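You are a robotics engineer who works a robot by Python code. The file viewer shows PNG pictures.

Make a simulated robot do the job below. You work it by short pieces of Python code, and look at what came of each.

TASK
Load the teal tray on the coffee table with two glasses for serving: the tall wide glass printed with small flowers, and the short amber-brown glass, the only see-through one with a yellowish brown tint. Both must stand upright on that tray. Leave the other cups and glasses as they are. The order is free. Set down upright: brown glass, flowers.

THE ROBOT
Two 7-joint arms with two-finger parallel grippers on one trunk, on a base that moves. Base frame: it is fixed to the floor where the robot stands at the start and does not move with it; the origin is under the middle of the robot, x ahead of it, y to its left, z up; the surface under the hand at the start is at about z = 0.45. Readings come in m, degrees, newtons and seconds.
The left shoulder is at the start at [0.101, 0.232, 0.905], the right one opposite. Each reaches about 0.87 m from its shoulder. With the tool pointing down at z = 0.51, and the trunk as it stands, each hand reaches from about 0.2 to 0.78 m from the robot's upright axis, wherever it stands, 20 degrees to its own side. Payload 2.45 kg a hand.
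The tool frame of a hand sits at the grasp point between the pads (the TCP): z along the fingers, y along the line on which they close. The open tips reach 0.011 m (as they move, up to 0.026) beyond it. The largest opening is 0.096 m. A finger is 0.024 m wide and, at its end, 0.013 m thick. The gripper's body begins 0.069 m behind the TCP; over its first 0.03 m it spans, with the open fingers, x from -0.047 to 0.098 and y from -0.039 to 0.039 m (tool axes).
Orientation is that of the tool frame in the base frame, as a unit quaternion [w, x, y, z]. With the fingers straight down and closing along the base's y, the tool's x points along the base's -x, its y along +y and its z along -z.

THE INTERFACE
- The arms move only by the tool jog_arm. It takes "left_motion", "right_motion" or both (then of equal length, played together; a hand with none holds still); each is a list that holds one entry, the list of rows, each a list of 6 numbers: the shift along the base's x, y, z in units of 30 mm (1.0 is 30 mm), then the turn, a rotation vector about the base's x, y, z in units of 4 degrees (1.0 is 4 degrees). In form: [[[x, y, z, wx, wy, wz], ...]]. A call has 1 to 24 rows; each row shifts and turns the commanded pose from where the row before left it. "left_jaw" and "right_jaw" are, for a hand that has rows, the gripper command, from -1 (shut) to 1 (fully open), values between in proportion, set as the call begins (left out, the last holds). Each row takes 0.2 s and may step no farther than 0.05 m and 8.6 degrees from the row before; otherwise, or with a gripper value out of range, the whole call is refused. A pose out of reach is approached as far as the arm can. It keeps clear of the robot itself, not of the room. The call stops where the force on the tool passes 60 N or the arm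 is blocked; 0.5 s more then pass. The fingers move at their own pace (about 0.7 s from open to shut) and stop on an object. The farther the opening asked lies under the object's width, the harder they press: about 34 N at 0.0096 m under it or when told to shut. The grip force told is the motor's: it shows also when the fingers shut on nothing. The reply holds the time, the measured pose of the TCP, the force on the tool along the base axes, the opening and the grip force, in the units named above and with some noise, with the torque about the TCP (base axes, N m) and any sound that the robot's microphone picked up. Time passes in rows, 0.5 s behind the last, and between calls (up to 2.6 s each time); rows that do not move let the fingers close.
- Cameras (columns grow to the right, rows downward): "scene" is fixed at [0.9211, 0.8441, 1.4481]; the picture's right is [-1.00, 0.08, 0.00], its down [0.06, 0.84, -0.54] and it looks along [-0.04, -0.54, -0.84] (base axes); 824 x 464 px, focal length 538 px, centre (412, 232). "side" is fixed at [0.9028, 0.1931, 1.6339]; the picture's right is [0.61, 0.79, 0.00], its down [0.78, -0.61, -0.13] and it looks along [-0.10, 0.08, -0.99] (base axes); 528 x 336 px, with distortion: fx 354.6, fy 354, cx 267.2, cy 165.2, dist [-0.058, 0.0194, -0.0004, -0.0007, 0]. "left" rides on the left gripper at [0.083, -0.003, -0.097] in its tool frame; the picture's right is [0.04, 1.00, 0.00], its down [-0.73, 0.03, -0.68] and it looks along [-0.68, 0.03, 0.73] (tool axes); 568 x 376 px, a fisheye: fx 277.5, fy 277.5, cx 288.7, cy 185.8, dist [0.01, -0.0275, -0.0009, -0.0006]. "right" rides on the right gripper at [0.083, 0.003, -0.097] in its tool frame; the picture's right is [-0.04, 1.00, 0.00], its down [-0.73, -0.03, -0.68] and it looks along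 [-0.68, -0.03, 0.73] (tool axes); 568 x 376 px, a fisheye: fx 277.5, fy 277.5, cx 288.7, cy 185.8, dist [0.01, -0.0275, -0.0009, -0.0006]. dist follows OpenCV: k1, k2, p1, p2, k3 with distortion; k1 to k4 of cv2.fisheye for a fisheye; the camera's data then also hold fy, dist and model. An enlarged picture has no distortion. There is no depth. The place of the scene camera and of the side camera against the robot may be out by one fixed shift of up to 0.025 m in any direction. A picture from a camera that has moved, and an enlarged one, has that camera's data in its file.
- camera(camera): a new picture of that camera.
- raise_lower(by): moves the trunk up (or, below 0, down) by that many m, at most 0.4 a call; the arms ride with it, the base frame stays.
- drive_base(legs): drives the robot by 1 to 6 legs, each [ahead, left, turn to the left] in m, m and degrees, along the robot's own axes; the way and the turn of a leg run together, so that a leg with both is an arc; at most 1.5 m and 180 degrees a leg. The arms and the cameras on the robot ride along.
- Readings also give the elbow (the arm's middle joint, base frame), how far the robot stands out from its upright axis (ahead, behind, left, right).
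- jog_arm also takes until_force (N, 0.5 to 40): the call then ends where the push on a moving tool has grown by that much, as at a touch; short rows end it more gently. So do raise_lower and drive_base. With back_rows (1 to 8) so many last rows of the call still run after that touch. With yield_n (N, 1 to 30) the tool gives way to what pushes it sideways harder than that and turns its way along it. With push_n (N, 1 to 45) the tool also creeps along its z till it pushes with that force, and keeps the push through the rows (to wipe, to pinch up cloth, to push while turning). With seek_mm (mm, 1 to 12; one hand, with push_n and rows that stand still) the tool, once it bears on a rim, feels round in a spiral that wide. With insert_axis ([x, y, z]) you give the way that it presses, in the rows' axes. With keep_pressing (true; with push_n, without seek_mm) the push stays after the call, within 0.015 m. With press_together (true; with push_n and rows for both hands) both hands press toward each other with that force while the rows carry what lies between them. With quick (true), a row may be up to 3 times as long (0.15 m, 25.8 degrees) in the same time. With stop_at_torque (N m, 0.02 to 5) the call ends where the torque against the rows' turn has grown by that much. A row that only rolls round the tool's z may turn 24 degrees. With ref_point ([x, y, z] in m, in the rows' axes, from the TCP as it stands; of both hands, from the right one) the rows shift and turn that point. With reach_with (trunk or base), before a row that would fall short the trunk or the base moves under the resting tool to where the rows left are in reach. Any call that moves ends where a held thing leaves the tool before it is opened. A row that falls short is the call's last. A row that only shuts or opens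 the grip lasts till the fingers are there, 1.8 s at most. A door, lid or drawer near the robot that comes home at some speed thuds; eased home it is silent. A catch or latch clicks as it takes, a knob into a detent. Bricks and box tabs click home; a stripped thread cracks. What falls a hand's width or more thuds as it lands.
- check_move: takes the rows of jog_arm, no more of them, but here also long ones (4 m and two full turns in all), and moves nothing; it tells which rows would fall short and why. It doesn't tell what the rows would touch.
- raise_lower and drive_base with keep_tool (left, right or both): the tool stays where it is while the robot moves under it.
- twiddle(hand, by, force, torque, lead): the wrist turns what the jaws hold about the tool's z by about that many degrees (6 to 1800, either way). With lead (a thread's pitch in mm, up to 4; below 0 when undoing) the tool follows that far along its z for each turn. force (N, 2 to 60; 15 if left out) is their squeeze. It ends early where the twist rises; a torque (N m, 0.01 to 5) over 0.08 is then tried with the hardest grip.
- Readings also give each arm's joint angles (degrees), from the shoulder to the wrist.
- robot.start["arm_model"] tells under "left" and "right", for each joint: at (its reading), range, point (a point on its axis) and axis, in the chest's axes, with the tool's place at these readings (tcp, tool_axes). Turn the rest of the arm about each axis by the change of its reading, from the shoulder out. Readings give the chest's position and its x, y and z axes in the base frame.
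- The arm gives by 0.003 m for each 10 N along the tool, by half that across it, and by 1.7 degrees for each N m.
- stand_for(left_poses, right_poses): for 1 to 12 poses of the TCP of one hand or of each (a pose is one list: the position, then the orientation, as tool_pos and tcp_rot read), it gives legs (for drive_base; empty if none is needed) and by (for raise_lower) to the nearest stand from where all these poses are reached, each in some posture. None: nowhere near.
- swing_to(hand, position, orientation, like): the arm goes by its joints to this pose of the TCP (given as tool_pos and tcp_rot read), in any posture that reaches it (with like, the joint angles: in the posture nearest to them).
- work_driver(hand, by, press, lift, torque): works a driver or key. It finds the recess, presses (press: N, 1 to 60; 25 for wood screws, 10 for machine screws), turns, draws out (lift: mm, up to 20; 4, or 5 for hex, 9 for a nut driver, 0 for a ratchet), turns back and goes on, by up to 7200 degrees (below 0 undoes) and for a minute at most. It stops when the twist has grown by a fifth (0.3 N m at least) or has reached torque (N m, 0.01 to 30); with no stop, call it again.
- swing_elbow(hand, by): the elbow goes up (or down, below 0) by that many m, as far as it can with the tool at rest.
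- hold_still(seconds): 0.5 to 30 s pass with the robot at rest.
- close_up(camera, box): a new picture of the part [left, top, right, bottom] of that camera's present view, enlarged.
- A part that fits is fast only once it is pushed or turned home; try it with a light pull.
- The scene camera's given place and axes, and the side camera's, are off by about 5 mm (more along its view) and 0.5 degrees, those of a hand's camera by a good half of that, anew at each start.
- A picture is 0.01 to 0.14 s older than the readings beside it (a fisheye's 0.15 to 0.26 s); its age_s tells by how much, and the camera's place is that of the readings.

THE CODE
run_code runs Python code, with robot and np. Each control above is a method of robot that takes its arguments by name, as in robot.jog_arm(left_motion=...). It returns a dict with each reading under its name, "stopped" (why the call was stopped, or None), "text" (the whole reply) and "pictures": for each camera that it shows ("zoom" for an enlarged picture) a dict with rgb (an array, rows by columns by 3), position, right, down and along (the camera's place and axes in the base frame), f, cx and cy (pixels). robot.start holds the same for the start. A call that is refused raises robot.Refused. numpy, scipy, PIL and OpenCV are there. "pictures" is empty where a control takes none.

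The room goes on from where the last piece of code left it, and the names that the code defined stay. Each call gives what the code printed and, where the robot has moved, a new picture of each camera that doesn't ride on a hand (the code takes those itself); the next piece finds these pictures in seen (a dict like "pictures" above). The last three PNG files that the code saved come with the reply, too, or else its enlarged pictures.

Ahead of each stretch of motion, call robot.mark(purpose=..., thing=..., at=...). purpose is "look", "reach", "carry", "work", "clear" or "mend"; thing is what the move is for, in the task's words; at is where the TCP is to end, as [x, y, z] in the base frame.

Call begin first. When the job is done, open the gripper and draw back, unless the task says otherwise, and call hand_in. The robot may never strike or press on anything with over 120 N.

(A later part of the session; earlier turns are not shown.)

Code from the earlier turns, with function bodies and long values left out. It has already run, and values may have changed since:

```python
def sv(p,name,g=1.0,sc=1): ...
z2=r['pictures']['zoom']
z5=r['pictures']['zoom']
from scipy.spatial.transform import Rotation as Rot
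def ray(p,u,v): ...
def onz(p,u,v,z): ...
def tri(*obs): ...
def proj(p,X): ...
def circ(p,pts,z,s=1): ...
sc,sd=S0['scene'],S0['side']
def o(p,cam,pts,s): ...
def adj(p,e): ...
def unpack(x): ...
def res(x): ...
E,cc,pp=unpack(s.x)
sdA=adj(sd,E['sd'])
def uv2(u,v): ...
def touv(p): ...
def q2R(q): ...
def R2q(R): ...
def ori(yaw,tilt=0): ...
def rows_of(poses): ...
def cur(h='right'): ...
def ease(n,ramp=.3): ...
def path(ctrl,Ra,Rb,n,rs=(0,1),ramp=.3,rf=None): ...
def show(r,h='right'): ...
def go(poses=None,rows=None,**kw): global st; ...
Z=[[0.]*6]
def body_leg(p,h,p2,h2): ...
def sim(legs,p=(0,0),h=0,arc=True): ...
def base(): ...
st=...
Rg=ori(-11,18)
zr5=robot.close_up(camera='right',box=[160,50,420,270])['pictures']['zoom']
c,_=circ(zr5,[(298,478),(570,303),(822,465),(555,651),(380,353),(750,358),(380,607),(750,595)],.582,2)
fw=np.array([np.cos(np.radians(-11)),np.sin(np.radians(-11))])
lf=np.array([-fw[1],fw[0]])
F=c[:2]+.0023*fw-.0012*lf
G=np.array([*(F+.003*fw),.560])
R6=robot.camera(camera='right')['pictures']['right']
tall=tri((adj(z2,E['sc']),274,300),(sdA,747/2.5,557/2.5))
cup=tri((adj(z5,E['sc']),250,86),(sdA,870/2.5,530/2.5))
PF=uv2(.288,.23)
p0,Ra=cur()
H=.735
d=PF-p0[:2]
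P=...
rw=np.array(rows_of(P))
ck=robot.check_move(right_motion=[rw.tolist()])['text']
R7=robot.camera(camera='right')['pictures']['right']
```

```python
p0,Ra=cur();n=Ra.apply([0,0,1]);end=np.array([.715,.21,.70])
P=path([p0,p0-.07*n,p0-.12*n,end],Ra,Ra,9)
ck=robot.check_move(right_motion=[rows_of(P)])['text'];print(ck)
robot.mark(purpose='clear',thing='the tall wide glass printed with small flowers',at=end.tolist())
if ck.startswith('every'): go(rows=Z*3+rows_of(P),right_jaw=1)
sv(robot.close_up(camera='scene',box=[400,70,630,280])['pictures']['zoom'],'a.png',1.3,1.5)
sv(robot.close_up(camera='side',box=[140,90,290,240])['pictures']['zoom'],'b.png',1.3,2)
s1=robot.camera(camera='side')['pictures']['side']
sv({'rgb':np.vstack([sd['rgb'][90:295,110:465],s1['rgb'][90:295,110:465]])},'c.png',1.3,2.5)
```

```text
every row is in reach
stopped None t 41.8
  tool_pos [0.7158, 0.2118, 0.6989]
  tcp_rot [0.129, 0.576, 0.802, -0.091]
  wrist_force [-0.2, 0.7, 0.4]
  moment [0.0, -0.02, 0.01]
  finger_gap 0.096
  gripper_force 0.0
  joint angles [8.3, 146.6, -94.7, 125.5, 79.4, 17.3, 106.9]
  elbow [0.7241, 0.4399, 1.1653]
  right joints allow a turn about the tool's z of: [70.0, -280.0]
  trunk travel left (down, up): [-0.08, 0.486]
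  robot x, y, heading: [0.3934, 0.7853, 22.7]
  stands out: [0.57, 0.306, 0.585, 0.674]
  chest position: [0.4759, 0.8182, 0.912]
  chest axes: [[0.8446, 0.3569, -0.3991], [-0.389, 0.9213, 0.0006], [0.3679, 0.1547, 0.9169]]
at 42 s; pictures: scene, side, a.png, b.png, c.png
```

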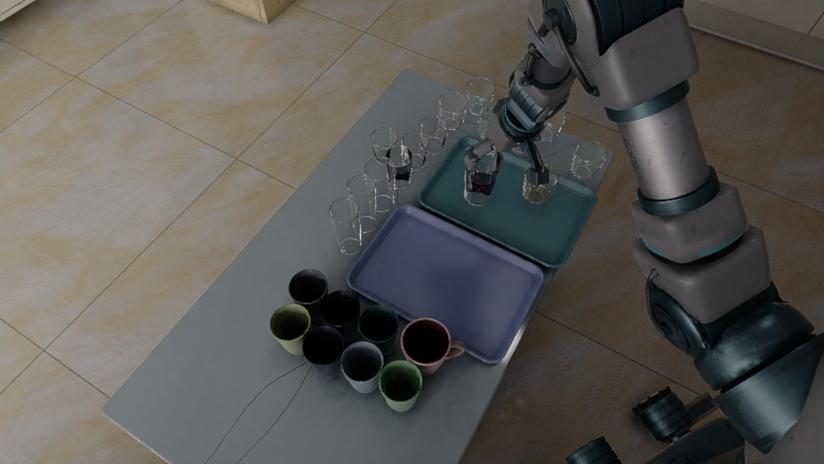

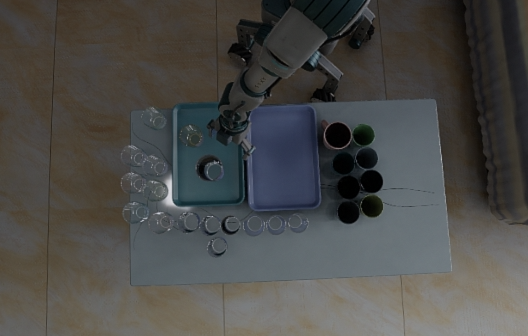

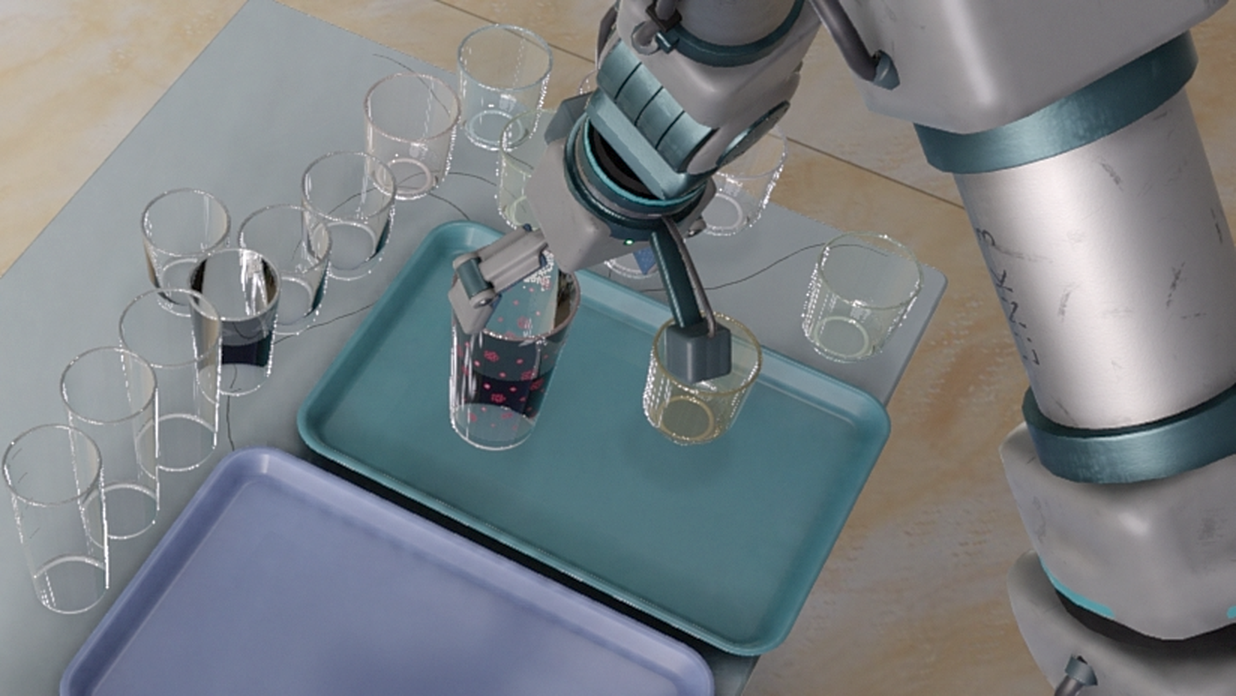

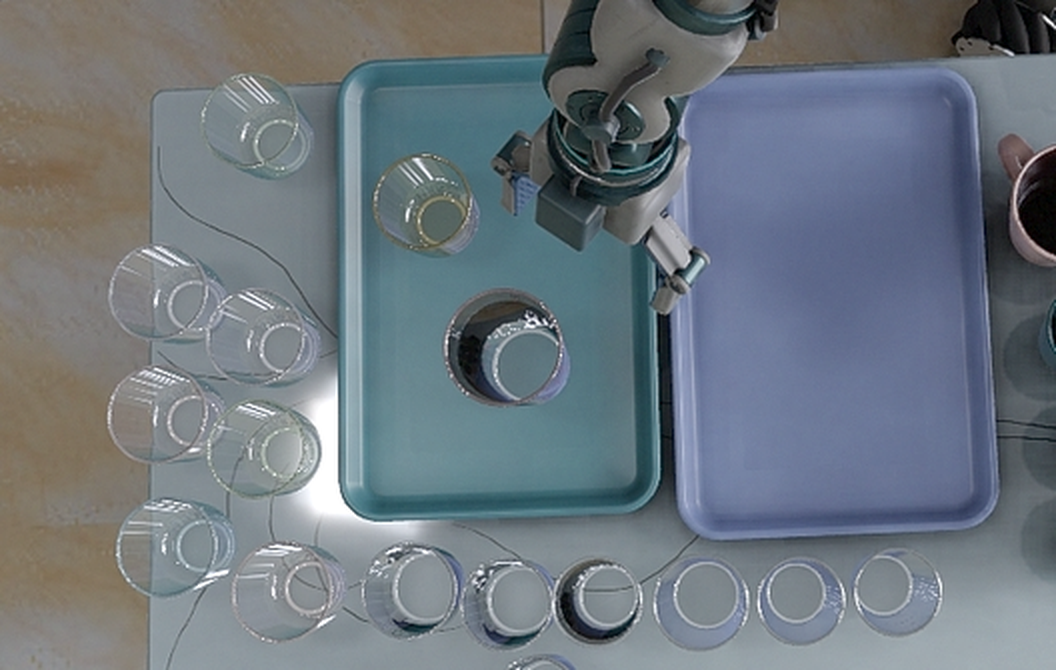

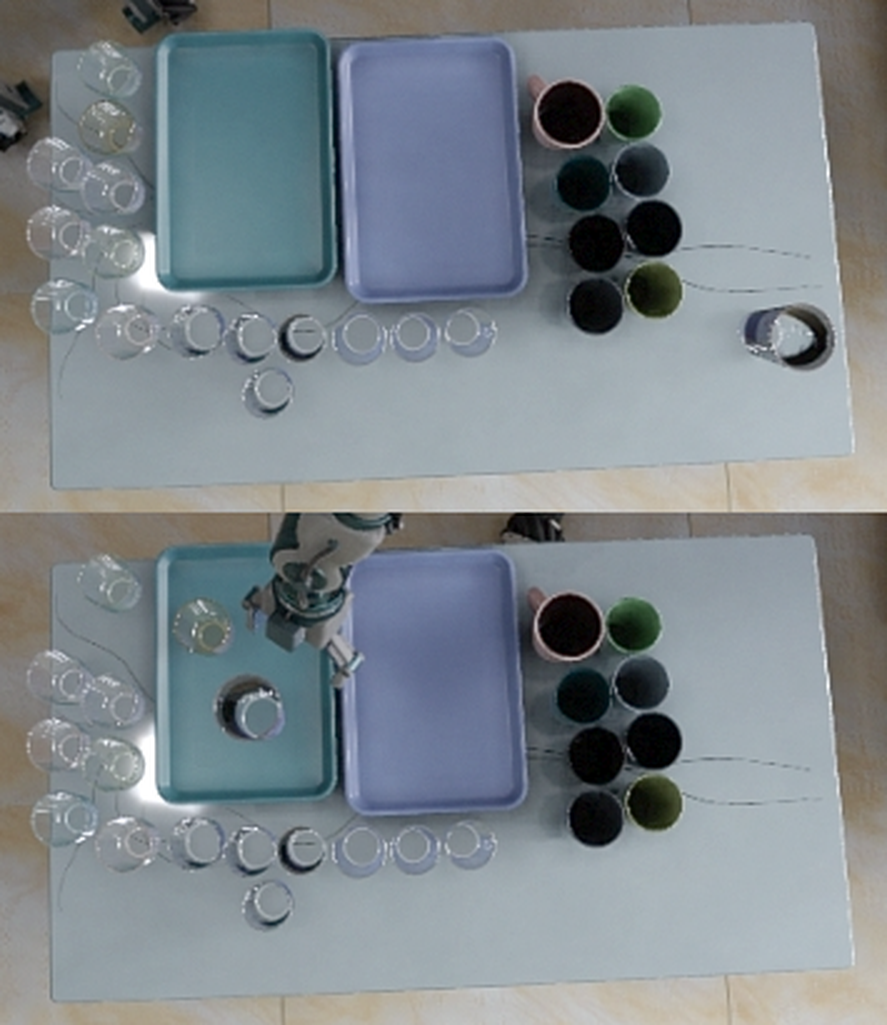

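Request:
hand_in()

```text
Handed in.
```

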